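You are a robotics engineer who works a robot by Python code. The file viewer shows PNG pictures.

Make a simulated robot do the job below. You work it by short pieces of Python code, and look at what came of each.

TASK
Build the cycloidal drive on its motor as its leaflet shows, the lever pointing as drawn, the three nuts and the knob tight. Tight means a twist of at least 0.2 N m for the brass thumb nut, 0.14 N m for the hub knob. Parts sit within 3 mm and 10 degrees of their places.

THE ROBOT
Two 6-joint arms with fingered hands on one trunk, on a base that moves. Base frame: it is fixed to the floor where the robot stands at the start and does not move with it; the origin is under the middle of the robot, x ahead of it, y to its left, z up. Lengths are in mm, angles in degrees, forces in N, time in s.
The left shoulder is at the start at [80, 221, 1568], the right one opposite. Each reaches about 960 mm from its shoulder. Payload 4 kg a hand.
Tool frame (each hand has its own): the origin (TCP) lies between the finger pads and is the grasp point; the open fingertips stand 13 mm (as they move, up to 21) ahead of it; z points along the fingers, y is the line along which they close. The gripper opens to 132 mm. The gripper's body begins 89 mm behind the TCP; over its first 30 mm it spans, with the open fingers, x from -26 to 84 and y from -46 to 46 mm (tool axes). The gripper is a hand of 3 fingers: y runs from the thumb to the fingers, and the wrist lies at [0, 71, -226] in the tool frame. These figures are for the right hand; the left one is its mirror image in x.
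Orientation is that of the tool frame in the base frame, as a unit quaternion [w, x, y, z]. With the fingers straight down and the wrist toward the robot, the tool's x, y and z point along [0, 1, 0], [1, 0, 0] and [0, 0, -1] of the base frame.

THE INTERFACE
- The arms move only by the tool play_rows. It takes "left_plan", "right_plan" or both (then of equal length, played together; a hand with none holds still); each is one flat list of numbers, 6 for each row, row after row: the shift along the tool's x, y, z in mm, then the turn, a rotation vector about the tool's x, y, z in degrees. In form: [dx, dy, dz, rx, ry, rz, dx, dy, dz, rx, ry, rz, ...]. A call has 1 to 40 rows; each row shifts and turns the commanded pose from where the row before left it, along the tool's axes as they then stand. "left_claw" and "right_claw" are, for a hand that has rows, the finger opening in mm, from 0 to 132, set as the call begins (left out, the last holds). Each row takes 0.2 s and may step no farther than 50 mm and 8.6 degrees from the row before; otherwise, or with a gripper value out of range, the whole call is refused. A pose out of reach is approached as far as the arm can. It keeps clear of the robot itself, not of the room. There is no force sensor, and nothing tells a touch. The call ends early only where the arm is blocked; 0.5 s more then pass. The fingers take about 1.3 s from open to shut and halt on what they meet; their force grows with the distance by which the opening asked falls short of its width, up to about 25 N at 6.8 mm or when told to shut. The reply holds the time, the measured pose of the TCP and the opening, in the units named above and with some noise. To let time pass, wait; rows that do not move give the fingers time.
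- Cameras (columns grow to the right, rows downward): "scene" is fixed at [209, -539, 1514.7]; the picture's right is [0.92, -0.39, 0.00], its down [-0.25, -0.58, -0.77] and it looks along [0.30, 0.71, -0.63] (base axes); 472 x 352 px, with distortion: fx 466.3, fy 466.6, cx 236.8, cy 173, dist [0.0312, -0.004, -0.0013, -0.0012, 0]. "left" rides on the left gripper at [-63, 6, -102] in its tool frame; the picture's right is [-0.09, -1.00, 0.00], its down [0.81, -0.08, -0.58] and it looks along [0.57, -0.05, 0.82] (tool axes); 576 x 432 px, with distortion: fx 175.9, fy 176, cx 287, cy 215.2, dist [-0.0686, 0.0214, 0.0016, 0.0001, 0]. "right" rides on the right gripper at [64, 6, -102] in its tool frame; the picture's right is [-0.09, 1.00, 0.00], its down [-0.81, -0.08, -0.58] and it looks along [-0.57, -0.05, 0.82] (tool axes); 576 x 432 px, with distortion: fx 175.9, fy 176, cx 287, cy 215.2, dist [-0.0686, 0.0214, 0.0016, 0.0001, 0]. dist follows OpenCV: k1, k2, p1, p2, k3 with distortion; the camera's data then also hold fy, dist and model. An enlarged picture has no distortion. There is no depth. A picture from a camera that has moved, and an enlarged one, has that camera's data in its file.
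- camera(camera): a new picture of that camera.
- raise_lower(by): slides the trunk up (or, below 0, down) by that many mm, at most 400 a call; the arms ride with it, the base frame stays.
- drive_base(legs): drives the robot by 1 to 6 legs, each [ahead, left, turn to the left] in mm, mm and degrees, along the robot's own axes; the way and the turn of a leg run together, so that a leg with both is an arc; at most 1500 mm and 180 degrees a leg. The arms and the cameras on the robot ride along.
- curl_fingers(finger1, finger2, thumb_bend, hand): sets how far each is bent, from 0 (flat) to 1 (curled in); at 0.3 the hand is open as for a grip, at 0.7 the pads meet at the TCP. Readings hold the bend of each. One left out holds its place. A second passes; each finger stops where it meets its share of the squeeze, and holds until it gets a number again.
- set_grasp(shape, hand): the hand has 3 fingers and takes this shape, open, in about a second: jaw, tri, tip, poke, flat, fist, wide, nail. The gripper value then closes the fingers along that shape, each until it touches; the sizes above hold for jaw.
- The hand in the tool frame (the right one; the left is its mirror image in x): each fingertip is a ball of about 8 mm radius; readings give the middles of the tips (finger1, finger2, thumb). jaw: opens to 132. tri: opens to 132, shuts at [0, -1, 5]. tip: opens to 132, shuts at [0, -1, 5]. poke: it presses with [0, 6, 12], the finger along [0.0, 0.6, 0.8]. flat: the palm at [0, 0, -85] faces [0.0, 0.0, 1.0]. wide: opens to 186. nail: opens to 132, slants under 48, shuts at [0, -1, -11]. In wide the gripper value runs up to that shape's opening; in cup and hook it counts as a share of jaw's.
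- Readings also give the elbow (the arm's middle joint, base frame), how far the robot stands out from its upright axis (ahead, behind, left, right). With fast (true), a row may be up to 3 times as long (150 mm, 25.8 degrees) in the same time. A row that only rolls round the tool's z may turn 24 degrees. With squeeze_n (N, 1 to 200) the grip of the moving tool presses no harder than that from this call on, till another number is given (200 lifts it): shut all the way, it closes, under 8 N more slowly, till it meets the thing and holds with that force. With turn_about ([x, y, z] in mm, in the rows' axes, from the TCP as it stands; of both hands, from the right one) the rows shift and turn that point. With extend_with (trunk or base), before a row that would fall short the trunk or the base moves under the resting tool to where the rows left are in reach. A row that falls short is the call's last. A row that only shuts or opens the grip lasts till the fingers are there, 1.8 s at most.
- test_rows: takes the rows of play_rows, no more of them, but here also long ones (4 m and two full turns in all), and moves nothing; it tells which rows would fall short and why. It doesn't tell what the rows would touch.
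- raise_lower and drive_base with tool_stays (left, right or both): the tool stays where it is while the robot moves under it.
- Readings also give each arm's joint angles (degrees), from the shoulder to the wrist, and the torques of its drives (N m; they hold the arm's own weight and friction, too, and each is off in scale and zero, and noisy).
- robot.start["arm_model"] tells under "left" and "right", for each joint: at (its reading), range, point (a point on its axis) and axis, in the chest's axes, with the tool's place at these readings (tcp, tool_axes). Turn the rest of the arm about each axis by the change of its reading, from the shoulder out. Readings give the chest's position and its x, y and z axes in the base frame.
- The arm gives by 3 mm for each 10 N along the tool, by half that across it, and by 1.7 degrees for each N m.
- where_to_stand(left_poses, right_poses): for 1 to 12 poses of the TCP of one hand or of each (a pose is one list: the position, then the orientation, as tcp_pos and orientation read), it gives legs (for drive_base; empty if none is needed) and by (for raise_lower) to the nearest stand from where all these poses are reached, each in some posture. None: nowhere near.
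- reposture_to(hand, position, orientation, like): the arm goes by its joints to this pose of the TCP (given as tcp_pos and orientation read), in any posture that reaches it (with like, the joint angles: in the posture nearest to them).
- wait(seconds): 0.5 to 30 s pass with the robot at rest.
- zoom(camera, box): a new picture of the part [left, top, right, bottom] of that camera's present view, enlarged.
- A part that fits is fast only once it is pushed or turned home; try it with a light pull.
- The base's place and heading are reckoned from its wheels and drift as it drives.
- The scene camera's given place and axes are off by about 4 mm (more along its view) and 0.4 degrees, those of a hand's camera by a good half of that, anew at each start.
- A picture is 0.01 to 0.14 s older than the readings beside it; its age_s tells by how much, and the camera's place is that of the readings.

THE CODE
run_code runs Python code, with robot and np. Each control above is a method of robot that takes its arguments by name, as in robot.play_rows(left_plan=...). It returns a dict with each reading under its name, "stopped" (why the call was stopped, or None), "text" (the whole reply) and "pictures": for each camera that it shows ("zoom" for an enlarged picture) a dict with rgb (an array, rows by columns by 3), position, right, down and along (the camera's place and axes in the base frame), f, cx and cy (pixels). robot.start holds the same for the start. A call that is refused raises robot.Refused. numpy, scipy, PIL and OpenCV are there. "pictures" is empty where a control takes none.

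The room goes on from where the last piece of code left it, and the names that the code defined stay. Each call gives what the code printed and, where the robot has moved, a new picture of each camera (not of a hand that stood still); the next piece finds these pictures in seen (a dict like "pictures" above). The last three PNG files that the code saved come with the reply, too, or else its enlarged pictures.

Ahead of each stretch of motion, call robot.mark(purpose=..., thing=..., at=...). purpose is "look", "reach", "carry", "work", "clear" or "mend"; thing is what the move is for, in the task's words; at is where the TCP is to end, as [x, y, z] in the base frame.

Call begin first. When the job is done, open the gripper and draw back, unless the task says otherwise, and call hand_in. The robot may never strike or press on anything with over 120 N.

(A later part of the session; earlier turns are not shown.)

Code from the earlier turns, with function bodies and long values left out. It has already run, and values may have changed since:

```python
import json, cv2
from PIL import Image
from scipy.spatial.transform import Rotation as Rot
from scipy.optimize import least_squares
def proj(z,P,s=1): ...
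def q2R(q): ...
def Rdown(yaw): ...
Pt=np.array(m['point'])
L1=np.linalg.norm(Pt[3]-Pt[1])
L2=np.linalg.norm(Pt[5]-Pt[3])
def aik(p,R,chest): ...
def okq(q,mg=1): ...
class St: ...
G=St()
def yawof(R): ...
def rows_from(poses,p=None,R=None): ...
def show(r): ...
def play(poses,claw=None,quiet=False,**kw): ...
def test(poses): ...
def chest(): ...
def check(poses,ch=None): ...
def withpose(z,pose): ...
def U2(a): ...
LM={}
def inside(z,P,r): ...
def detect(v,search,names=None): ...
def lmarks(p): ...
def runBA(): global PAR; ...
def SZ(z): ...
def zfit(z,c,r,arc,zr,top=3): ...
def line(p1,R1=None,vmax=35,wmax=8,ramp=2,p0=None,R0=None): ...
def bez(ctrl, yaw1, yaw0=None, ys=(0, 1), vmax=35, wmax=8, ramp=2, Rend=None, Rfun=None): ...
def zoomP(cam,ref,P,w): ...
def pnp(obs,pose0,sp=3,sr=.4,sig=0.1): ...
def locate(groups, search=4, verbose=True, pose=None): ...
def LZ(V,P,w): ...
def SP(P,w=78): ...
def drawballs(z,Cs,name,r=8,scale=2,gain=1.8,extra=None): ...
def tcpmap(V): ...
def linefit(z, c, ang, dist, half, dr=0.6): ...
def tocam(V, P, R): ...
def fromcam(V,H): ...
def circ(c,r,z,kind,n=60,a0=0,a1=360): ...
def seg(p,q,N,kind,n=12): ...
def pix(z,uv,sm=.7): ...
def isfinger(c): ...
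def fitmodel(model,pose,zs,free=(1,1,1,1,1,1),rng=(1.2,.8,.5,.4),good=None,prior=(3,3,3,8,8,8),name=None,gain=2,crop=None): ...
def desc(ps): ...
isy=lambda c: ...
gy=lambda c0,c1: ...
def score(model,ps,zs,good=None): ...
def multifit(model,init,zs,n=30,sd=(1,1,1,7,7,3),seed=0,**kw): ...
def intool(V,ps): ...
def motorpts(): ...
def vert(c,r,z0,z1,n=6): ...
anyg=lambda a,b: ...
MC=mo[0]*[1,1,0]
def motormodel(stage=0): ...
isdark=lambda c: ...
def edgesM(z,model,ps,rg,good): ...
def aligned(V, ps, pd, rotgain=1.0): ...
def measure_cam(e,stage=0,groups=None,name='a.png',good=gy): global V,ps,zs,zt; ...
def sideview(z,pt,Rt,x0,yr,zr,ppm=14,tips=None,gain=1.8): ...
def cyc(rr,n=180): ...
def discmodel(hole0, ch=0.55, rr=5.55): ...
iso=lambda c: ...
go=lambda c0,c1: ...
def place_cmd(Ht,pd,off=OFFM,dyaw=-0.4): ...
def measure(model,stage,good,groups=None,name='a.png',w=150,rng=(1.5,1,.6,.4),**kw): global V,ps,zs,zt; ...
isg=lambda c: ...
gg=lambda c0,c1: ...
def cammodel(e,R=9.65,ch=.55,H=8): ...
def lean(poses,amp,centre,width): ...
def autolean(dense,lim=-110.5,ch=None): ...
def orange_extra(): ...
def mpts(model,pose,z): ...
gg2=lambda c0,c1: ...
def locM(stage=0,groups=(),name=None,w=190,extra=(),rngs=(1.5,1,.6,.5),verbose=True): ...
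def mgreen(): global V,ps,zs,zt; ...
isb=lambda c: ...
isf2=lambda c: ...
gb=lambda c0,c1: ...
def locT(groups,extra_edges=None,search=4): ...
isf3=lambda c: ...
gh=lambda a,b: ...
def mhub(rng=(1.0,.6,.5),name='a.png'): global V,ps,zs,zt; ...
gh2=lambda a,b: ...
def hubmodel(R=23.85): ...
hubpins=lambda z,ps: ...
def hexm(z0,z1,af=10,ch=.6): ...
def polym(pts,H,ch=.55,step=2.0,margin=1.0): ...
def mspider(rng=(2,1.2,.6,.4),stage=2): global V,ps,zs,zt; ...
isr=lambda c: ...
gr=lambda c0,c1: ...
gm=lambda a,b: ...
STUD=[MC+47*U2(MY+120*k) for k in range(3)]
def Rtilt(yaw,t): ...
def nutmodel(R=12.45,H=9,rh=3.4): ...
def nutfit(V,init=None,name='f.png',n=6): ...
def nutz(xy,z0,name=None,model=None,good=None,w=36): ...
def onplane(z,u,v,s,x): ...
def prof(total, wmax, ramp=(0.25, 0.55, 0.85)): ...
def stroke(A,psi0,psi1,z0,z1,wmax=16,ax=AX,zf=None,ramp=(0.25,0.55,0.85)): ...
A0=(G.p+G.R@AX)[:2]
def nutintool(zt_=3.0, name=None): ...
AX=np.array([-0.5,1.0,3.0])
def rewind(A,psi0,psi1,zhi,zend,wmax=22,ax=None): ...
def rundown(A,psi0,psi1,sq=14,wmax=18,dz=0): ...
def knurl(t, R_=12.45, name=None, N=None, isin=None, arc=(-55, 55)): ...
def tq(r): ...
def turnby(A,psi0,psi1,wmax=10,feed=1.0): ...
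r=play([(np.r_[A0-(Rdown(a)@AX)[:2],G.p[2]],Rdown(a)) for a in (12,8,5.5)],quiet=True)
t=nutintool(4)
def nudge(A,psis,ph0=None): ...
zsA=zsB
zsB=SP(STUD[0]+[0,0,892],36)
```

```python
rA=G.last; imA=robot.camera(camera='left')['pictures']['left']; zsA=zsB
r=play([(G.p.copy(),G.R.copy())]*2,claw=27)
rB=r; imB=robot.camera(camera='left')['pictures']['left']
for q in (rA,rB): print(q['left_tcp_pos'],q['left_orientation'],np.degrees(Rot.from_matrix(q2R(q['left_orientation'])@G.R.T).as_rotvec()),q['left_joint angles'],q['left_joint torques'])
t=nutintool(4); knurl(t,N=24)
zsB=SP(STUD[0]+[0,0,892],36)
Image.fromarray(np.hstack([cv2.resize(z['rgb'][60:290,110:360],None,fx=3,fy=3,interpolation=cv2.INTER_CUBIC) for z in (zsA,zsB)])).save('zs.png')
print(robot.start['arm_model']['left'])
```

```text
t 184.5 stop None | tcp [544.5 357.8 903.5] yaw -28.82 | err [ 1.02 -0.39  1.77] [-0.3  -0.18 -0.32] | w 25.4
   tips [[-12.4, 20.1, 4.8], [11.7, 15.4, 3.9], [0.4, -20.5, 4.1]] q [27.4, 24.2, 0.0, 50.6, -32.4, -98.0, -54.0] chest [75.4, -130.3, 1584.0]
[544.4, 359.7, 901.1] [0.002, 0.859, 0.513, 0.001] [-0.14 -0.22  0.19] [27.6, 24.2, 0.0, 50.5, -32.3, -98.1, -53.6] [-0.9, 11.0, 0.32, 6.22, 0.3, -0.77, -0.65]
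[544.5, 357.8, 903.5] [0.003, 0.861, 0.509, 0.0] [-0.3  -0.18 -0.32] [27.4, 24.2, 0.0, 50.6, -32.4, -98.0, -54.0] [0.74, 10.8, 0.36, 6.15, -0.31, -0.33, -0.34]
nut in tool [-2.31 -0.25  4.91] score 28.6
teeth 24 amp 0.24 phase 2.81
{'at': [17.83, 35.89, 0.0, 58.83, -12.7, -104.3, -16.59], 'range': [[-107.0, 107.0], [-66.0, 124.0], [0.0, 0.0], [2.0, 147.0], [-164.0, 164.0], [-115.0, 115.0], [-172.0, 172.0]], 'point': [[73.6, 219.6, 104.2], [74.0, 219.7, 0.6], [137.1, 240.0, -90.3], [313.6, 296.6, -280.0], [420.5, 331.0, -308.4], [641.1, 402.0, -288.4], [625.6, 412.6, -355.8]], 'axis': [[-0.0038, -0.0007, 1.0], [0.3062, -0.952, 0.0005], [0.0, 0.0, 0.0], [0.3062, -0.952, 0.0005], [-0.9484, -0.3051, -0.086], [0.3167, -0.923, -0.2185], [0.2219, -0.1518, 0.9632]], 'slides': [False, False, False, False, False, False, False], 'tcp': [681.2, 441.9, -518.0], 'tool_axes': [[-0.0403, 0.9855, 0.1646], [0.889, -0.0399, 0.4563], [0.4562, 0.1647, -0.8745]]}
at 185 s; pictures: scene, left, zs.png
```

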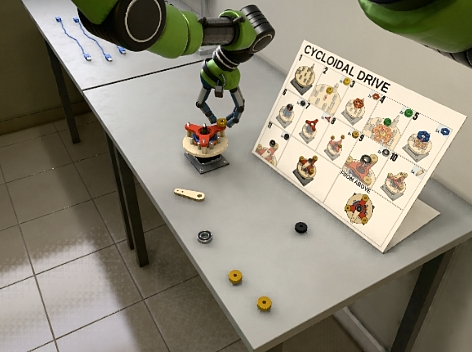

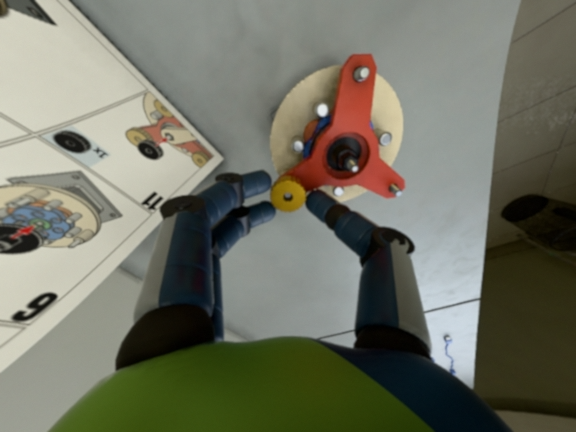

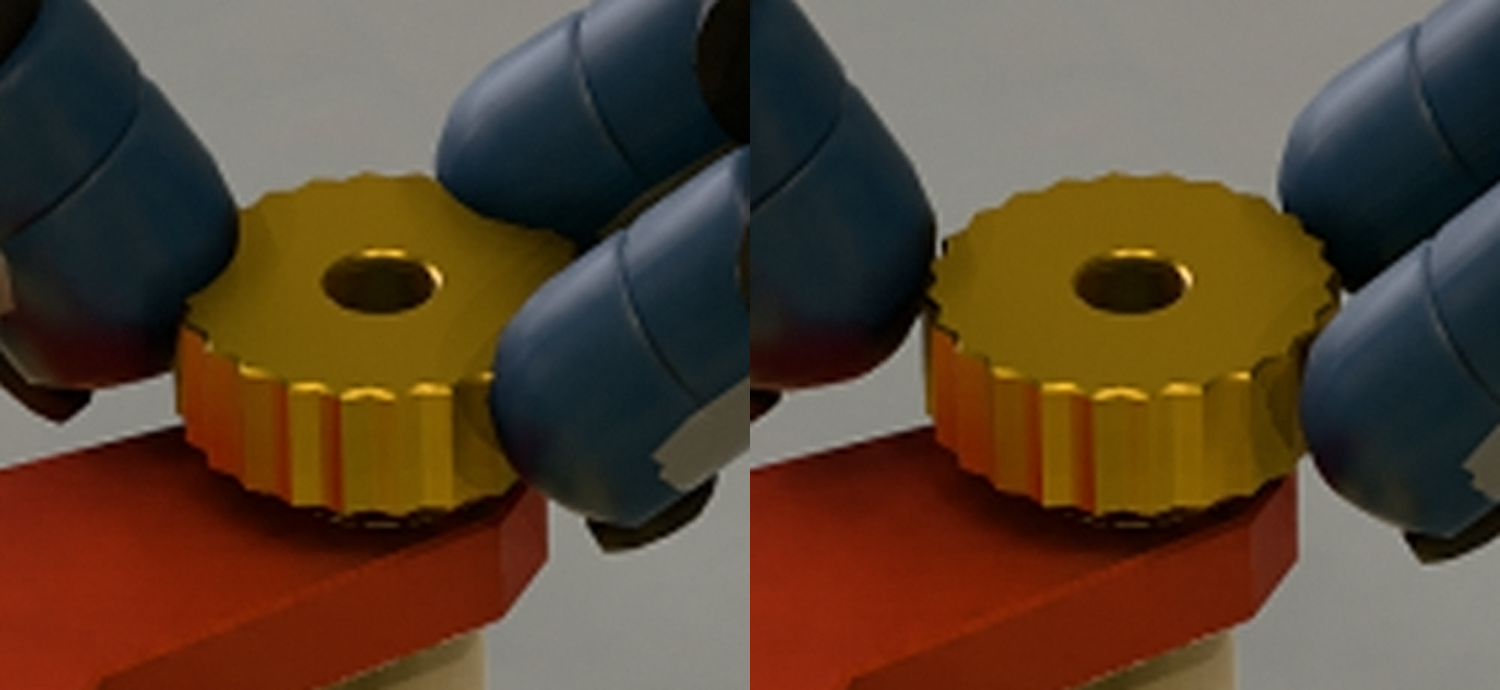

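```python
AM=robot.start['arm_model']['left']
def jac(r):
    q=np.array(r['left_joint angles']); ax=[np.array(a,float) for a in AM['axis']]; pts=[np.array(p,float) for p in AM['point']]; tcp=np.array(AM['tcp'],float)
    for i in range(7):
        if np.linalg.norm(ax[i])<.5: continue
        Rr=Rot.from_rotvec(ax[i]*np.radians(q[i]-AM['at'][i])).as_matrix()
        for j in range(i+1,7): ax[j]=Rr@ax[j]; pts[j]=pts[i]+Rr@(pts[j]-pts[i])
        tcp=pts[i]+Rr@(tcp-pts[i])
    idx=[0,1,3,4,5,6]
    return np.array([np.r_[np.cross(ax[i],(tcp-pts[i])/1000),ax[i]] for i in idx]),idx,tcp
J,idx,tcp=jac(rA); print(tcp+np.array(rA['chest position']))
d=(np.array(rA['left_joint torques'])-np.array(rB['left_joint torques']))[idx]
sig=np.array([.4,.8,.35,.2,.15,.08])*1.4
Ji=np.linalg.inv(J); print('wrench',Ji@d,'sd',np.sqrt(((Ji*sig)**2).sum(1)))
# with small tilting moments as prior
A=np.vstack([J/sig[:,None],np.diag([1/30,1/30,1/30,1/.1,1/.1,1/2])]); b=np.r_[d/sig,np.zeros(6)]
C=np.linalg.inv(A.T@A); print('wrench (prior)',C@A.T@b,np.sqrt(np.diag(C)))
# camera motion between the two pictures
g1=cv2.cvtColor(imA['rgb'],cv2.COLOR_RGB2GRAY); g2=cv2.cvtColor(imB['rgb'],cv2.COLOR_RGB2GRAY)
mask=np.ones_like(g1)*255; mask[160:,130:445]=0; mask[330:]=0
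p1=cv2.goodFeaturesToTrack(g1,200,0.02,6,mask=mask); p2,st,er=cv2.calcOpticalFlowPyrLK(g1,g2,p1,None,winSize=(15,15))
print(len(p1),np.c_[p1[:,0],(p2-p1)[:,0]][::6].round(2))
```

```text
[541.64 360.44 906.4 ]
wrench [ 0.96 -3.59  2.08  0.    0.26  0.02] sd [4.85 2.73 3.34 0.56 1.28 0.35]
wrench (prior) [ 0.07 -3.84  2.63  0.01  0.   -0.02] [0.82 0.91 1.46 0.1  0.1  0.15]
164 [[ 38.   297.     9.26   1.37]
 [ 47.   294.     8.81   1.27]
 [157.   141.     2.58   3.01]
 [163.   137.     2.54   3.03]
 [  1.   314.    13.37   0.19]
 [  5.   225.    11.24   3.37]
 [367.    65.    -0.73   3.5 ]
 [ 32.   220.     9.02   3.28]
 [ 47.   130.     7.97   5.55]
 [153.   118.     2.95   3.52]
 [ 59.   136.     7.24   5.08]
 [154.    96.     2.82   4.23]
 [ 33.   130.     9.39   6.01]
 [148.   111.     3.1    3.66]
 [  7.   198.    11.12   4.39]
 [ 36.   226.     8.75   3.11]
 [274.   114.     1.03   1.89]
 [ 73.   184.     6.14   3.7 ]
 [ 21.   210.    10.31   3.79]
 [ 35.   214.     8.87   3.36]
 [ 68.   140.     6.01   4.45]
 [ 73.   232.     6.42   2.6 ]
 [172.   101.    -0.1    0.99]
 [  5.   177.    11.5    5.11]
 [ 67.   182.     6.58   3.79]
 [ 21.   231.     9.83   3.25]
 [100.    27.    -2.44  -0.19]
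 [169.   122.     1.81   2.97]]
at 185 s; pictures: none, as the robot has not moved
```

```python
import glob,os,json
fs=sorted(glob.glob('*_zoom.png'),key=lambda f:int(f.split('_')[0]))[-75:]
L=[]
for f in fs:
    im=Image.open(f)
    if im.size[0]==472: L.append(f); print(f,im.size,str(im.info)[:330])
```

```text
at 185 s; pictures: none, as the robot has not moved
```

```python
fs=sorted(glob.glob('pics/*_zoom.png'),key=lambda f:int(os.path.basename(f).split('_')[0]))[-70:]
L=[]
for f in fs:
    im=Image.open(f)
    if im.size[0]==472: L.append(f); print(f,im.size,str(im.info)[:300])
```

```text
pics/559_zoom.png (472, 351) {}
pics/565_zoom.png (472, 351) {}
pics/567_zoom.png (472, 351) {}
pics/568_zoom.png (472, 351) {}
pics/570_zoom.png (472, 351) {}
pics/574_zoom.png (472, 351) {}
pics/577_zoom.png (472, 351) {}
pics/578_zoom.png (472, 351) {}
pics/583_zoom.png (472, 351) {}
pics/590_zoom.png (472, 351) {}
pics/598_zoom.png (472, 351) {}
pics/606_zoom.png (472, 351) {}
pics/609_zoom.png (472, 351) {}
pics/628_zoom.png (472, 351) {}
pics/629_zoom.png (472, 351) {}
pics/636_zoom.png (472, 351) {}
pics/643_zoom.png (472, 351) {}
pics/650_zoom.png (472, 351) {}
pics/653_zoom.png (472, 351) {}
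pics/658_zoom.png (472, 351) {}
pics/665_zoom.png (472, 351) {}
pics/672_zoom.png (472, 351) {}
pics/679_zoom.png (472, 351) {}
pics/681_zoom.png (472, 351) {}
pics/687_zoom.png (472, 351) {}
pics/694_zoom.png (472, 351) {}
pics/701_zoom.png (472, 351) {}
pics/702_zoom.png (472, 351) {}
pics/711_zoom.png (472, 351) {}
at 185 s; pictures: none, as the robot has not moved
```

```python
ids=[653,658,672,679,687,694,701,702,711]
ims={i:np.array(Image.open(f'pics/{i}_zoom.png').convert('RGB')) for i in ids}
tiles=[cv2.resize(ims[i][60:290,110:360],None,fx=2,fy=2,interpolation=cv2.INTER_CUBIC) for i in ids]
Image.fromarray(np.vstack([np.hstack(tiles[k:k+3]) for k in (0,3,6)])).save('a.png')
print(zsA['f'],zsA['cx'],zsA['cy'],proj(zsA,[STUD[0]+[0,0,896.7],STUD[0]+[0,0,897.7]]))
```

```text
6086.3 431.5 833.3 [[235.96 153.23]
 [235.84 148.67]]
at 185 s; pictures: a.png
```

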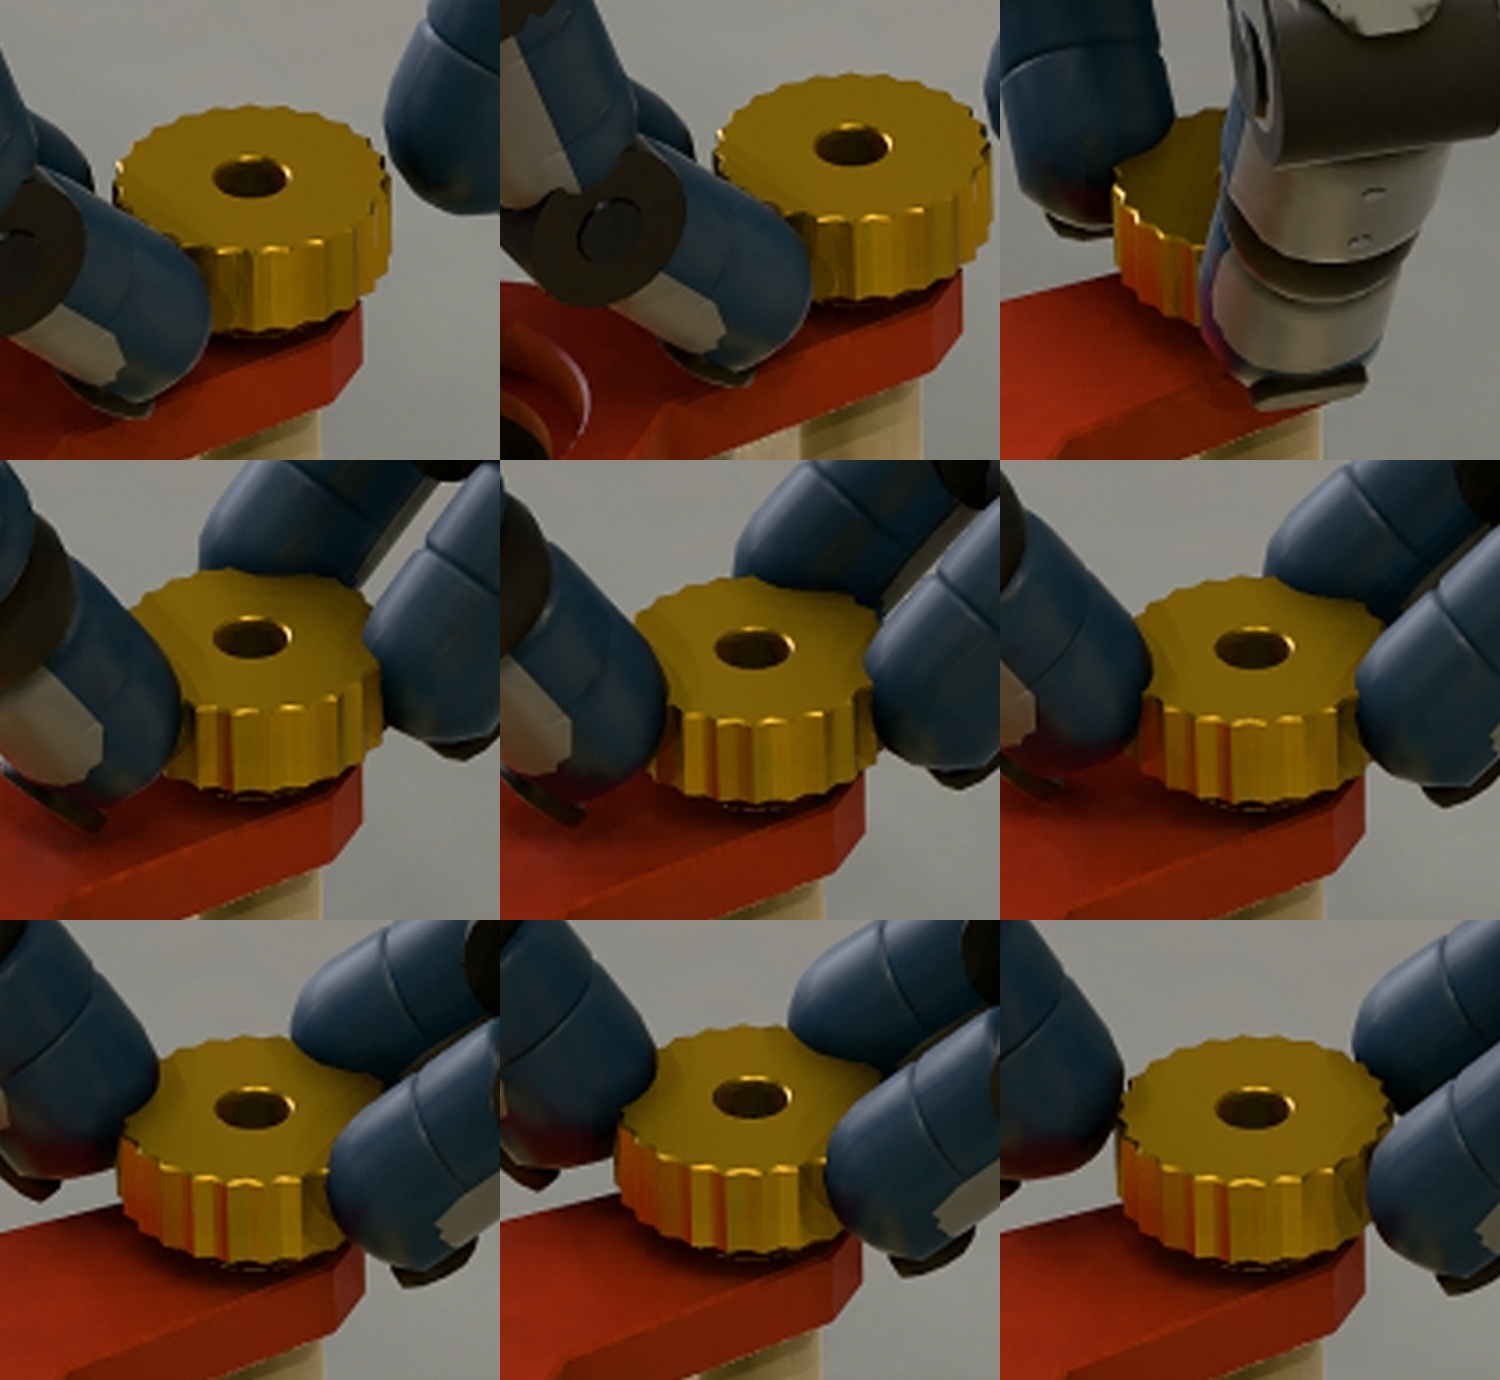

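```python
def reg(a,b,box):
    x0,y0,x1,y1=box
    ga=cv2.GaussianBlur(a.astype(np.float32).sum(2),(0,0),1.0); gb=cv2.GaussianBlur(b.astype(np.float32).sum(2),(0,0),1.0)
    from scipy.ndimage import map_coordinates
    yy,xx=np.mgrid[y0:y1,x0:x1]; T=ga[y0:y1,x0:x1].ravel()
    def f(p):
        v=map_coordinates(gb,[yy+p[1],xx+p[0]],order=3).ravel(); A=np.c_[v,np.ones_like(v)]
        return T-A@np.linalg.lstsq(A,T,rcond=None)[0]
    return least_squares(f,[0.01,0.01],diff_step=None,x_scale=1,jac=lambda p:np.c_[(f(p+[.05,0])-f(p-[.05,0]))/.1,(f(p+[0,.05])-f(p-[0,.05]))/.1]).x
ims={i:np.array(Image.open(f'pics/{i}_zoom.png').convert('RGB')) for i in (681,687,694,701,711)}
for i in (687,694,701,711):
    h=reg(ims[681],ims[i],(213,138,262,169)); s=reg(ims[681],ims[i],(255,245,300,285))
    print(i,'hole',h.round(3),'spider',s.round(3),'sank %.3f mm = %.0f deg'%((h[1]-s[1])/4.56,(h[1]-s[1])/4.56*360))
```

```text
687 hole [ 0.   -0.05] spider [-0.02 -0.  ] sank -0.010 mm = -4 deg
694 hole [0.05 0.05] spider [ 0.02 -0.02] sank 0.014 mm = 5 deg
701 hole [0.18 0.14] spider [ 0.21 -0.16] sank 0.066 mm = 24 deg
711 hole [0.21 0.15] spider [ 0.24 -0.15] sank 0.066 mm = 24 deg
at 185 s; pictures: none, as the robot has not moved
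```

```python
sh=G.R@np.array([-1.6,-1.0,0.9]); A1=A0+sh[:2]
r=play([(G.p+sh,G.R.copy())]); t=nutintool(4); knurl(t,N=24); print(tq(r))
S=[(G.p.copy(),G.R.copy())]*2+[(np.r_[A1-(Rdown(a)@AX)[:2],G.p[2]],Rdown(a)) for a in (-31.5,-36.5,-41)]
zsA=SP(STUD[0]+[0,0,892],36)
r=play(S,claw=0,squeeze_n=200); print(tq(r),r['left_joint torques']); t=nutintool(4); knurl(t,N=24,arc=(-50,25))
zsB=SP(STUD[0]+[0,0,892],36)
Image.fromarray(np.hstack([cv2.resize(z['rgb'][60:290,110:360],None,fx=3,fy=3,interpolation=cv2.INTER_CUBIC) for z in (zsA,zsB)])).save('zs.png')
```

```text
t 185.9 stop None | tcp [544.5 356.5 901.9] yaw -28.82 | err [ 2.66 -0.76  1.07] [-0.14 -0.22 -0.32] | w 25.5
   tips [[-12.4, 20.1, 4.8], [12.0, 17.2, 3.9], [0.4, -20.5, 4.1]] q [27.4, 23.8, 0.0, 50.9, -32.4, -98.0, -53.9] chest [75.7, -130.2, 1584.0]
nut in tool [-0.75  0.26  3.8 ] score 28.7
teeth 24 amp 0.22 phase 2.68
tq [-0.41, -0.83, -0.43] yawerr -0.32
t 187.5 stop None | tcp [542.7 356.4 901.4] yaw -40.97 | err [ 0.64 -0.97  0.57] [-0.26  0.01  0.03] | w 19.7
   tips [[-11.7, 15.3, 5.6], [12.0, 17.2, 3.9], [0.7, -15.6, 3.4]] q [26.6, 21.0, 0.0, 55.2, -36.3, -93.1, -64.0] chest [75.0, -130.1, 1583.9]
tq [-0.41, 0.16, -0.32] yawerr 0.03 [0.53, 13.21, 0.2, 7.41, -0.41, 0.16, -0.32]
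nut in tool [0.71 1.29 3.52] score 19.0
teeth 24 amp 0.26 phase 6.47
at 187 s; pictures: scene, left, zs.png
```

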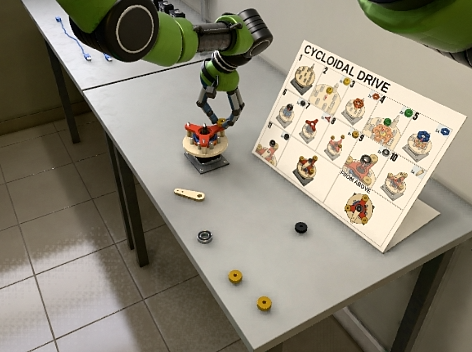

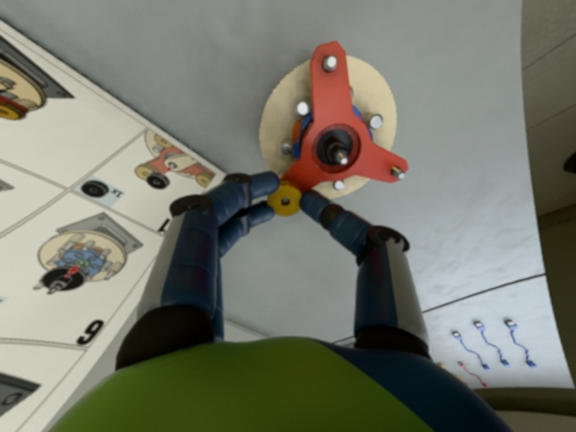

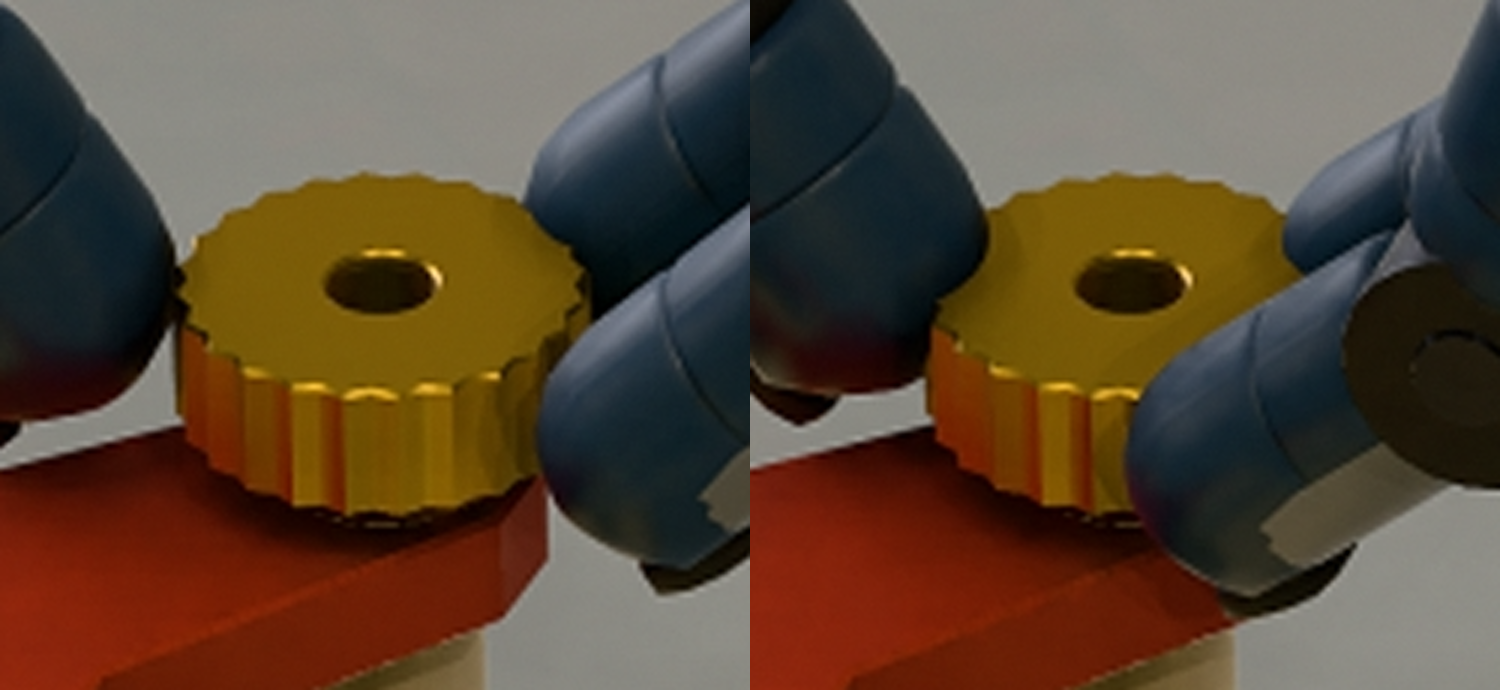

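```python
zsA=zsB
ph=nudge(A1,(-45,-51,-57,-60))
print(G.last['left_joint torques'],G.last['left_tcp_pos'],G.p)
zsB=SP(STUD[0]+[0,0,892],36)
Image.fromarray(np.hstack([cv2.resize(z['rgb'][60:290,110:360],None,fx=3,fy=3,interpolation=cv2.INTER_CUBIC) for z in (zsA,zsB)])).save('zs.png')
t=nutintool(4,name='g.png')
```

```text
188.8 19.9 tq [-0.25, 0.24, -0.52] yawerr 0.27 [[-12.1, 14.6, 3.9], [12.0, 17.2, 3.9], [0.7, -15.6, 3.4]] [26.0, 16.6, 0.0, 61.9, -39.9, -83.8, -79.2]
nut in tool [0.58 1.47 3.48] score 18.7
teeth 24 amp 0.27 phase 1.39
[0.61, 10.5, -0.29, 6.8, -0.25, 0.24, -0.52] [542.6, 357.2, 901.5] [542.42 357.46 900.83]
nut in tool [0.46 1.47 3.28] score 19.9
at 189 s; pictures: scene, left, zs.png, g.png
```

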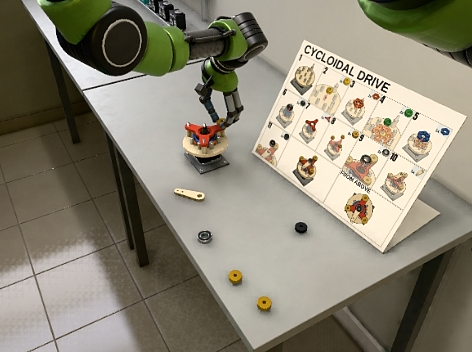

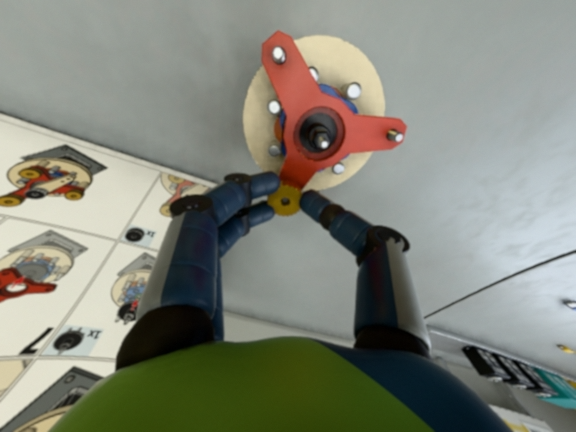

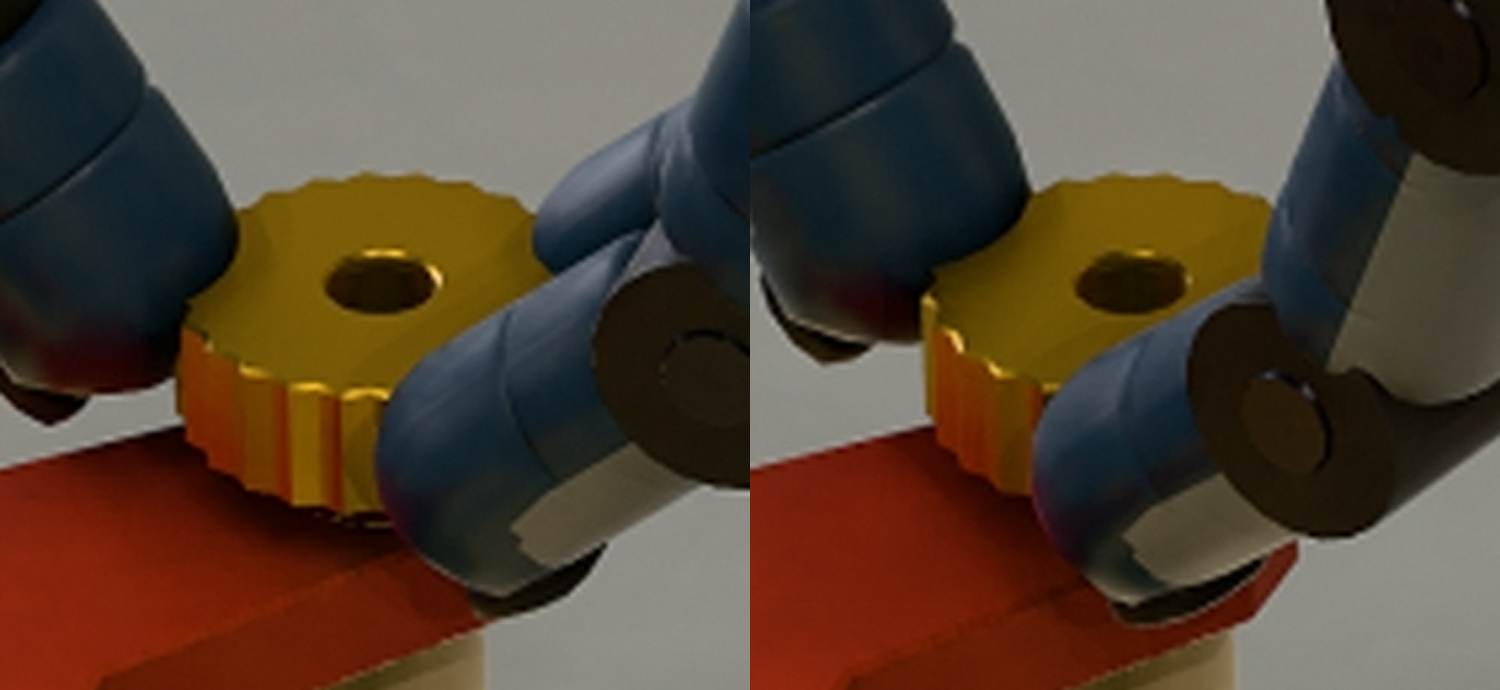

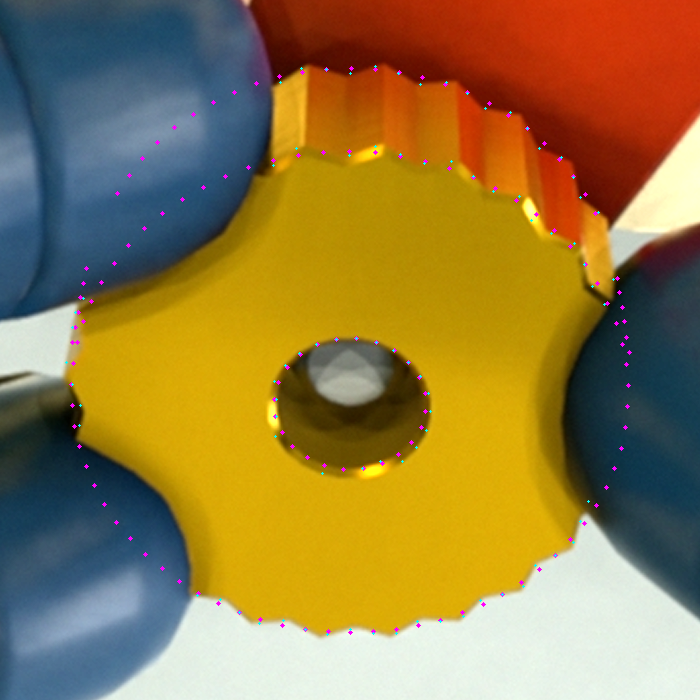

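```python
ch0=chest(); print(ch0)
def rng_ok(P,ch,z=None):
    out=[]
    for a in np.arange(-180,180,10):
        q=aik(np.array(P,float),Rdown(a),ch); out.append(np.full(7,np.nan) if q is None else q)
    return np.array(out)
for dx,dy in [(0,0),(-25,0),(-35,0),(-45,0),(-60,0),(-35,-20),(-20,-30),(-45,-30)]:
    ch=ch0+np.array([dx,dy,0]) if not isinstance(ch0,tuple) else (ch0[0]+np.array([dx,dy,0]),ch0[1])
    s=''
    for nm,P in [('s1',STUD[1]+[0,0,902]),('s2',STUD[2]+[0,0,902]),('hub',MC+[0,0,908])]:
        q=rng_ok(P,ch); s+=' | %s pitch %.0f elbow %.0f n%d'%(nm,np.nanmin(q[:,5]),np.nanmin(q[:,3]),np.isnan(q[:,0]).sum())
    print(dx,dy,s)
```

```text
[  77.  -128.2 1583.5]
0 0  | s1 pitch -114 elbow 50 n0 | s2 pitch -118 elbow 63 n0 | hub pitch -116 elbow 52 n0
-25 0  | s1 pitch -111 elbow 42 n0 | s2 pitch -116 elbow 57 n0 | hub pitch -113 elbow 45 n0
-35 0  | s1 pitch -110 elbow 38 n0 | s2 pitch -116 elbow 54 n0 | hub pitch -111 elbow 41 n0
-45 0  | s1 pitch -108 elbow 34 n0 | s2 pitch -115 elbow 51 n0 | hub pitch -109 elbow 36 n0
-60 0  | s1 pitch -103 elbow 24 n0 | s2 pitch -113 elbow 46 n0 | hub pitch -105 elbow 27 n0
-35 -20  | s1 pitch -106 elbow 30 n0 | s2 pitch -114 elbow 50 n0 | hub pitch -108 elbow 35 n0
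-20 -30  | s1 pitch -107 elbow 33 n0 | s2 pitch -115 elbow 53 n0 | hub pitch -110 elbow 38 n0
-45 -30  | s1 pitch -100 elbow 19 n4 | s2 pitch -112 elbow 45 n0 | hub pitch -103 elbow 22 n0
at 189 s; pictures: none, as the robot has not moved
```

```python
print(L1,L2)
def emul(P,dx,dy,dz=0):
    P=np.array(P,float)-[dx,dy,dz]; S=ch0+Pt[1]; az=np.degrees(np.arctan2(P[1]-S[1],P[0]-S[0]))
    poses=[(G.p+[0,0,40],G.R),(P+[0,0,40],Rdown(az-120)),(P,Rdown(az-120))]+[(P,Rdown(a)) for a in az+np.arange(-100,171,15)]
    r=robot.test_rows(left_plan=[round(float(x),4) for x in rows_from(poses).ravel()]); return az,r['text'][:260]
for dx,dy in [(-45,0),(-55,0),(-60,0),(-50,-15)]:
    for nm,P in [('s1',STUD[1]+[0,0,901]),('s2',STUD[2]+[0,0,901])]:
        print(dx,dy,nm,emul(P,dx,dy))
ch=ch0+[-55,0,0]
for nm,P in [('nut1',[422.7,-22.6,814]),('nut2',[447.3,-98,814]),('bear',[405,99.5,814]),('lever',[430,225,814]),('knob',[599,42.2,814])]:
    print(nm,[a for a in range(0,360,10) if okq(aik(np.array(P),Rdown(a),ch),2)])
```

```text
376.90599623778877 344.1452745571265
-45 0 s1 (np.float64(39.15296488702267), 'every row is in reach\nleft fingertips at the last pose, as now bent (base frame): [[498.0, 392.0, 898.0], [508.0, 370.0, 898.0], [531.0, 396.0, 899.0]]')
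-45 0 s2 (np.float64(29.95680618397296), 'every row is in reach\nleft fingertips at the last pose, as now bent (base frame): [[509.0, 314.0, 898.0], [515.0, 291.0, 898.0], [542.0, 313.0, 899.0]]')
-55 0 s1 (np.float64(38.39671750410076), 'every row is in reach\nleft fingertips at the last pose, as now bent (base frame): [[508.0, 392.0, 898.0], [517.0, 370.0, 898.0], [541.0, 396.0, 899.0]]')
-55 0 s2 (np.float64(29.30958970661716), 'every row is in reach\nleft fingertips at the last pose, as now bent (base frame): [[519.0, 314.0, 898.0], [525.0, 291.0, 898.0], [552.0, 313.0, 899.0]]')
-60 0 s1 (np.float64(38.02779421919697), 'every row is in reach\nleft fingertips at the last pose, as now bent (base frame): [[513.0, 392.0, 898.0], [522.0, 370.0, 898.0], [546.0, 396.0, 899.0]]')
-60 0 s2 (np.float64(28.995452686399325), 'every row is in reach\nleft fingertips at the last pose, as now bent (base frame): [[524.0, 314.0, 898.0], [529.0, 291.0, 898.0], [557.0, 313.0, 899.0]]')
-50 -15 s1 (np.float64(40.156273776028726), 'every row is in reach\nleft fingertips at the last pose, as now bent (base frame): [[503.0, 406.0, 898.0], [513.0, 385.0, 898.0], [536.0, 411.0, 899.0]]')
-50 -15 s2 (np.float64(31.30780028984012), 'every row is in reach\nleft fingertips at the last pose, as now bent (base frame): [[513.0, 328.0, 898.0], [520.0, 305.0, 898.0], [547.0, 328.0, 899.0]]')
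nut1 [0, 10, 20, 30, 40, 50, 60, 70, 80, 90, 100, 110, 120, 130, 140, 150, 170, 180, 190, 200, 210, 220, 230, 240, 250, 260, 270, 280, 290, 300, 310, 320, 330, 340, 350]
nut2 [0, 10, 20, 30, 40, 50, 60, 70, 80, 90, 100, 110, 120, 130, 140, 160, 170, 180, 190, 200, 210, 220, 230, 240, 250, 260, 270, 280, 290, 300, 310, 350]
bear [0, 10, 20, 30, 40, 50, 60, 70, 80, 90, 100, 110, 120, 130, 140, 150, 160, 170, 190, 200, 210, 220, 230, 240, 250, 260, 270, 280, 290, 300, 310, 320, 330, 340, 350]
lever [0, 10, 20, 30, 40, 50, 60, 70, 80, 90, 100, 110, 120, 130, 140, 150, 160, 170, 180, 190, 210, 220, 230, 240, 250, 260, 270, 280, 290, 300, 310, 320, 330, 340, 350]
knob [130, 140, 150, 160, 170, 180, 190, 200, 210, 220]
at 189 s; pictures: scene
```

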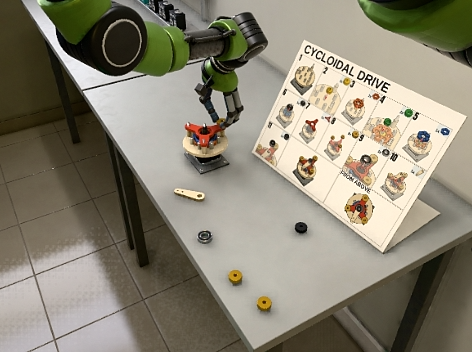

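```python
for dx,dy in [(0,0),(-15,0),(-25,0),(-35,0),(-70,0),(-80,0)]:
    for nm,P in [('s1',STUD[1]+[0,0,901]),('s2',STUD[2]+[0,0,901]),('hub',MC+[0,0,908])]:
        print(dx,dy,nm,emul(P,dx,dy)[1].split('\n')[0][:200])
```

```text
0 0 s1 every row is in reach
0 0 s2 left hand would fall short: row 9, 10, 11, 12, 13, 14, 15 (row 9: joint 5 at its end (1 is at the shoulder); short by 2.0 mm and 4.0 degrees; another posture of the arm reaches the last pose; with ext
0 0 hub left hand would fall short: row 10, 11, 12 (row 10: joint 5 at its end (1 is at the shoulder); short by 2.0 mm and 4.0 degrees; another posture of the arm reaches the last pose; with extend_with the r
-15 0 s1 every row is in reach
-15 0 s2 left hand would fall short: row 10, 11, 12, 13, 14 (row 10: joint 5 at its end (1 is at the shoulder); short by 1.0 mm and 16.0 degrees; another posture of the arm reaches the last pose; with extend_w
-15 0 hub every row is in reach
-25 0 s1 every row is in reach
-25 0 s2 left hand would fall short: row 10, 11, 12 (row 10: joint 5 at its end (1 is at the shoulder); short by 4.0 mm and 7.0 degrees; another posture of the arm reaches the last pose; with extend_with the r
-25 0 hub every row is in reach
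-35 0 s1 every row is in reach
-35 0 s2 left hand would fall short: row 10, 11 (row 10: joint 5 at its end (1 is at the shoulder); short by 2.0 mm and 4.0 degrees; another posture of the arm reaches the last pose; with extend_with the robot
-35 0 hub every row is in reach
-70 0 s1 every row is in reach
-70 0 s2 every row is in reach
-70 0 hub every row is in reach
-80 0 s1 left hand would fall short: row 10, 11, 12 (row 10: the arm is stretched; short by 2.0 mm and 12.0 degrees; another posture of the arm reaches the last pose; with extend_with the robot looks for a pla
-80 0 s2 every row is in reach
-80 0 hub left hand would fall short: row 10, 11 (row 10: the arm is stretched; short by 2.0 mm and 4.0 degrees; another posture of the arm reaches the last pose; with extend_with the robot looks for a place fr
at 189 s; pictures: scene
```

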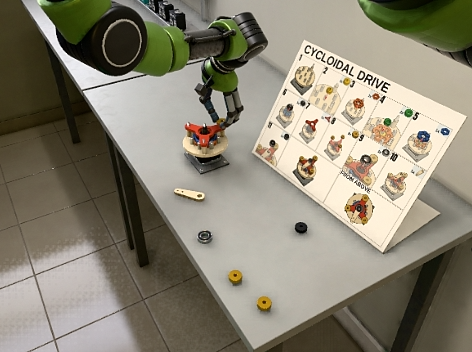

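```python
robot.mark(purpose='clear',thing='brass thumb nut',at=[543,350,950])
p=G.p.copy()
S=[(p,G.R.copy())]+[(p+[0,dy,h],Rdown(a)) for h,dy,a in [(3,0,-60),(11,0,-58),(24,-1,-52),(38,-4,-45),(48,-7,-40)]]
r=play(S,claw=36); print(tq(r))
robot.mark(purpose='reach',thing='brass thumb nut',at=[422.7,-22.6,835])
b0=np.array(r['robot x, y, heading']); c0=chest()
r=robot.drive_base(legs=[[-57,0,0]]); G.last=r
b1=np.array(r['robot x, y, heading']); print(b0,b1,chest()-c0,r['stopped'])
G.p=G.p+np.r_[b1[:2]-b0[:2],0]; show(r)
V=locM(stage=2,name='m.png')
```

```text
t 191.4 stop None | tcp [543.3 348.9 951. ] yaw -40.20 | err [ 0.88 -1.56  2.17] [ 0.05 -0.1  -0.2 ] | w 36.2
   tips [[-11.8, 26.1, 5.4], [12.6, 26.8, 4.7], [-0.3, -26.8, 4.2]] q [25.7, 17.9, 0.0, 68.3, -36.8, -101.8, -68.5] chest [75.5, -129.4, 1583.8]
tq [-0.35, -0.23, -0.24] yawerr -0.20
[  70.  -129.9   -0.1] [   8.7 -130.8   -0. ] [-60.1   0.5   0.8] None
t 193.1 stop None | tcp [484.1 349.8 951.2] yaw -40.10 | err [2.98 0.24 2.37] [ 0.05 -0.1  -0.1 ] | w 36.2
   tips [[-11.8, 26.1, 5.4], [12.6, 26.8, 4.7], [-0.3, -26.8, 4.2]] q [25.7, 18.2, 0.0, 67.8, -36.8, -101.7, -68.4] chest [15.4, -128.9, 1584.6]
locM n 76 med 0.080 far 0 0.00 | tcp [486.39 351.31 950.34] tcp-cmd [5.28 1.75 1.51] rot [ 0.03 -0.29 -0.19]
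at 193 s; pictures: scene, right, left, m.png
```

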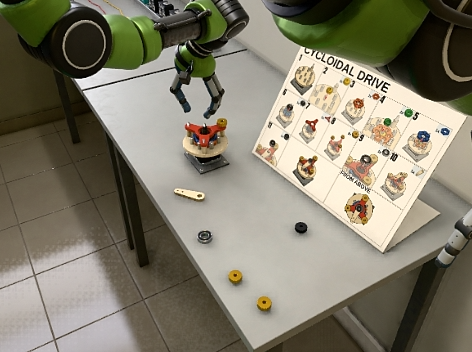

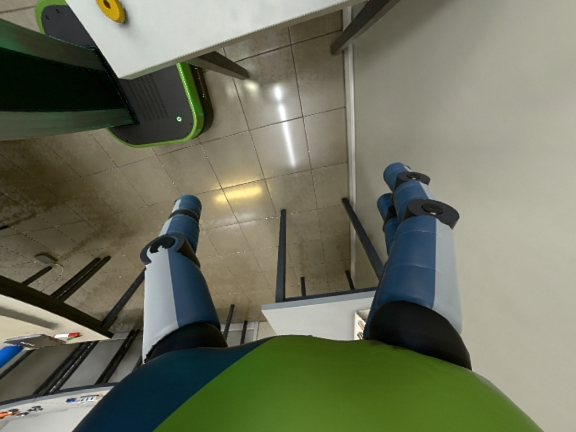

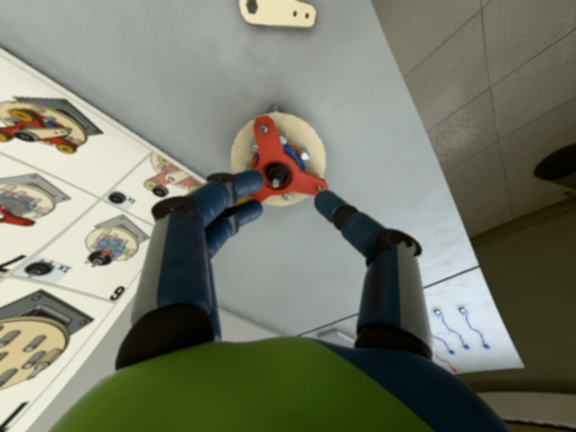

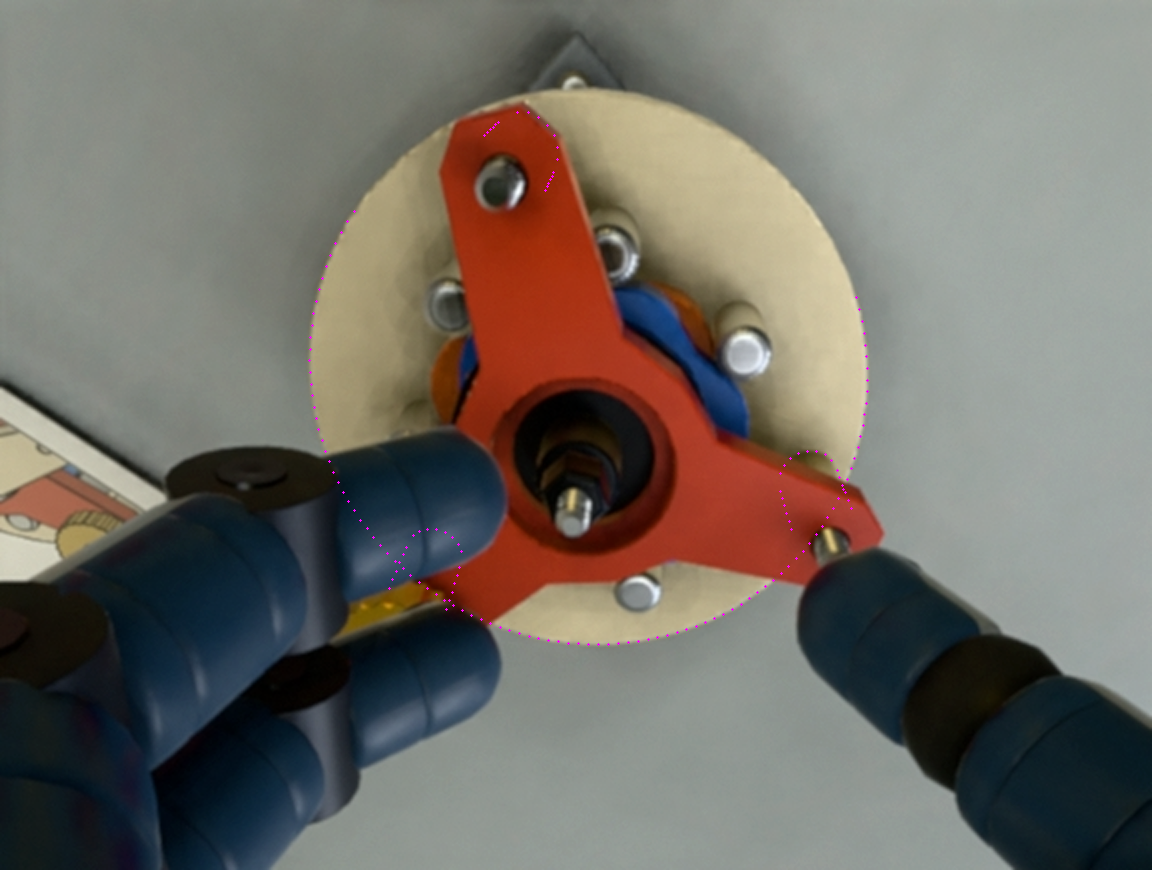

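```python
G.p=G.p+[3,1.3,1.5]; OFFM=np.array([2,0.2,0.])
n1=np.array([422.7,-22.6,810.4]); n2=np.array([447.3,-98.0,810.4]); print(LM['nut1'],LM['nut2'])
ps1=140
h=n1-Rdown(ps1)@np.array([-0.4,1.4,0])+[0,0,22]-OFFM
path=bez([[460,200,955],[425,0,930],h+[0,0,50],h],ps1,yaw0=-40,vmax=32,wmax=8.4,ramp=2)
print(check(path)); print(np.array([np.r_[p,yawof(R)] for p,R in path]).round(0)[::2]); test(path)
```

```text
(array([422.74, -22.57, 810.36]), 3.6) (array([447.33, -97.97, 810.36]), 3.6)
24 rows; q min [ -14.   -9.    0.   66.  -36. -127.  -65.] max [ 25.  19.   0.  85.  41. -37. 136.] jump 13.0
False
[[483. 342. 951. -37.]
 [475. 294. 951. -24.]
 [465. 236. 948.  -7.]
 [456. 181. 943.   9.]
 [447. 129. 935.  25.]
 [440.  84. 925.  42.]
 [433.  47. 913.  58.]
 [428.  18. 900.  75.]
 [425.  -3. 884.  91.]
 [423. -16. 868. 107.]
 [422. -22. 850. 124.]
 [422. -24. 835. 137.]]
24 rows; left hand would fall short: row 4, 5, 6, 7, 8, 9, 10, 11, 12, 13, 14, 15, 16, 17 (row 4: joint 5 at its end (1 is at the shoulder); short by 21.0 mm and 6.0 degrees; another posture of the arm reaches the last pose; with extend_with the robot looks for a place from which the rows are in reach)
left fingertips at the last pose, as now bent (base frame): [[409.0, 2.0, 827.0], [394.0, -16.0, 826.0], [442.0, -41.0, 828.0]]
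at 193 s; pictures: scene
```

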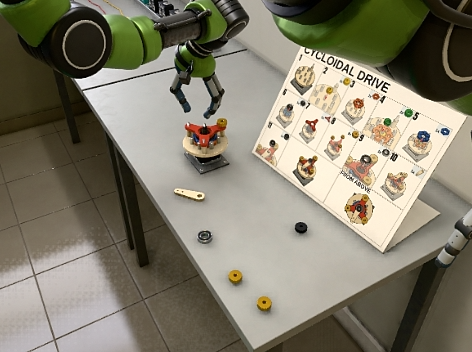

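```python
for c1,c2,c3 in [([510,230,960],[560,90,830],[430,-10,870]),([520,230,950],[570,90,820],[430,-10,870]),([530,240,955],[580,110,800],[430,-10,880])]:
    path=bez([c1,c2,c3,h],ps1,yaw0=-40,vmax=32,wmax=8.4,ramp=2)
    print(check(path)); print(np.array([np.r_[p,yawof(R),aik(p,R,chest())[5]] for p,R in path]).round(0)[::2])
test(path)
```

```text
24 rows; q min [ -14.   -9.    0.   53.  -36. -118.  -65.] max [ 25.  23.   0.  80.  42. -37. 136.] jump 11.0
False
[[ 486.  344.  951.  -37. -103.]
 [ 494.  306.  948.  -24. -111.]
 [ 503.  261.  936.   -7. -117.]
 [ 509.  215.  921.    9. -118.]
 [ 510.  171.  903.   25. -114.]
 [ 506.  129.  887.   42. -108.]
 [ 496.   90.  874.   58. -100.]
 [ 481.   56.  863.   75.  -90.]
 [ 463.   26.  856.   91.  -78.]
 [ 445.    2.  850.  107.  -64.]
 [ 430.  -15.  843.  124.  -50.]
 [ 422.  -23.  835.  137.  -39.]]
24 rows; q min [ -14.   -9.    0.   49.  -36. -116.  -65.] max [ 25.  25.   0.  80.  42. -37. 136.] jump 11.0
False
[[ 486.  344.  950.  -37. -103.]
 [ 497.  306.  945.  -24. -111.]
 [ 509.  261.  931.   -7. -115.]
 [ 516.  215.  914.    9. -115.]
 [ 517.  171.  896.   25. -112.]
 [ 513.  129.  881.   42. -106.]
 [ 502.   90.  868.   58.  -99.]
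 [ 486.   56.  859.   75.  -89.]
 [ 466.   26.  853.   91.  -77.]
 [ 447.    2.  848.  107.  -64.]
 [ 430.  -15.  842.  124.  -50.]
 [ 422.  -23.  835.  137.  -39.]]
24 rows; q min [ -14.   -9.    0.   44.  -36. -114.  -65.] max [ 25.  27.   0.  80.  42. -37. 136.] jump 11.0
True
[[ 487.  344.  950.  -37. -103.]
 [ 500.  310.  945.  -24. -110.]
 [ 514.  267.  931.   -7. -114.]
 [ 522.  224.  912.    9. -114.]
 [ 524.  181.  893.   25. -110.]
 [ 519.  139.  877.   42. -105.]
 [ 507.  100.  865.   58.  -98.]
 [ 490.   63.  857.   75.  -89.]
 [ 469.   31.  853.   91.  -78.]
 [ 448.    5.  850.  107.  -64.]
 [ 431.  -14.  844.  124.  -50.]
 [ 422.  -23.  835.  137.  -39.]]
24 rows; every row is in reach
left fingertips at the last pose, as now bent (base frame): [[409.0, 2.0, 826.0], [394.0, -16.0, 826.0], [442.0, -41.0, 828.0]]
at 193 s; pictures: scene
```

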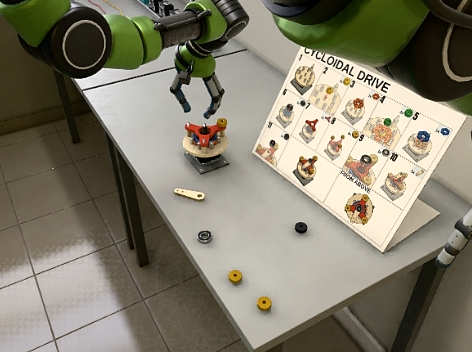

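```python
path=bez([[545,240,955],[595,110,805],[430,-10,880],h],ps1,yaw0=-40,vmax=32,wmax=8.4,ramp=2)
assert check(path)
r=play(path)
t=nutintool(22,name='g.png')
zs=SP(n1+[0,0,8],50); Image.fromarray(zs['rgb']).resize((944,702),Image.BICUBIC).save('zs.png')
```

```text
24 rows; q min [ -14.   -9.    0.   40.  -36. -113.  -65.] max [ 25.  30.   0.  80.  42. -37. 136.] jump 11.0
t 198.5 stop None | tcp [420.8 -25.9 833.8] yaw 139.54 | err [-0.72 -1.89  1.4 ] [ 0.25 -0.26 -0.46] | w 36.2
   tips [[-11.8, 26.1, 5.4], [12.6, 26.8, 4.7], [-0.3, -26.8, 4.2]] q [-14.6, -10.4, 0.0, 81.1, 27.8, -36.7, 136.5] chest [17.0, -130.5, 1584.6]
nut in tool [-1.63 -0.   21.76] score 30.5
at 198 s; pictures: scene, left, g.png, zs.png
```

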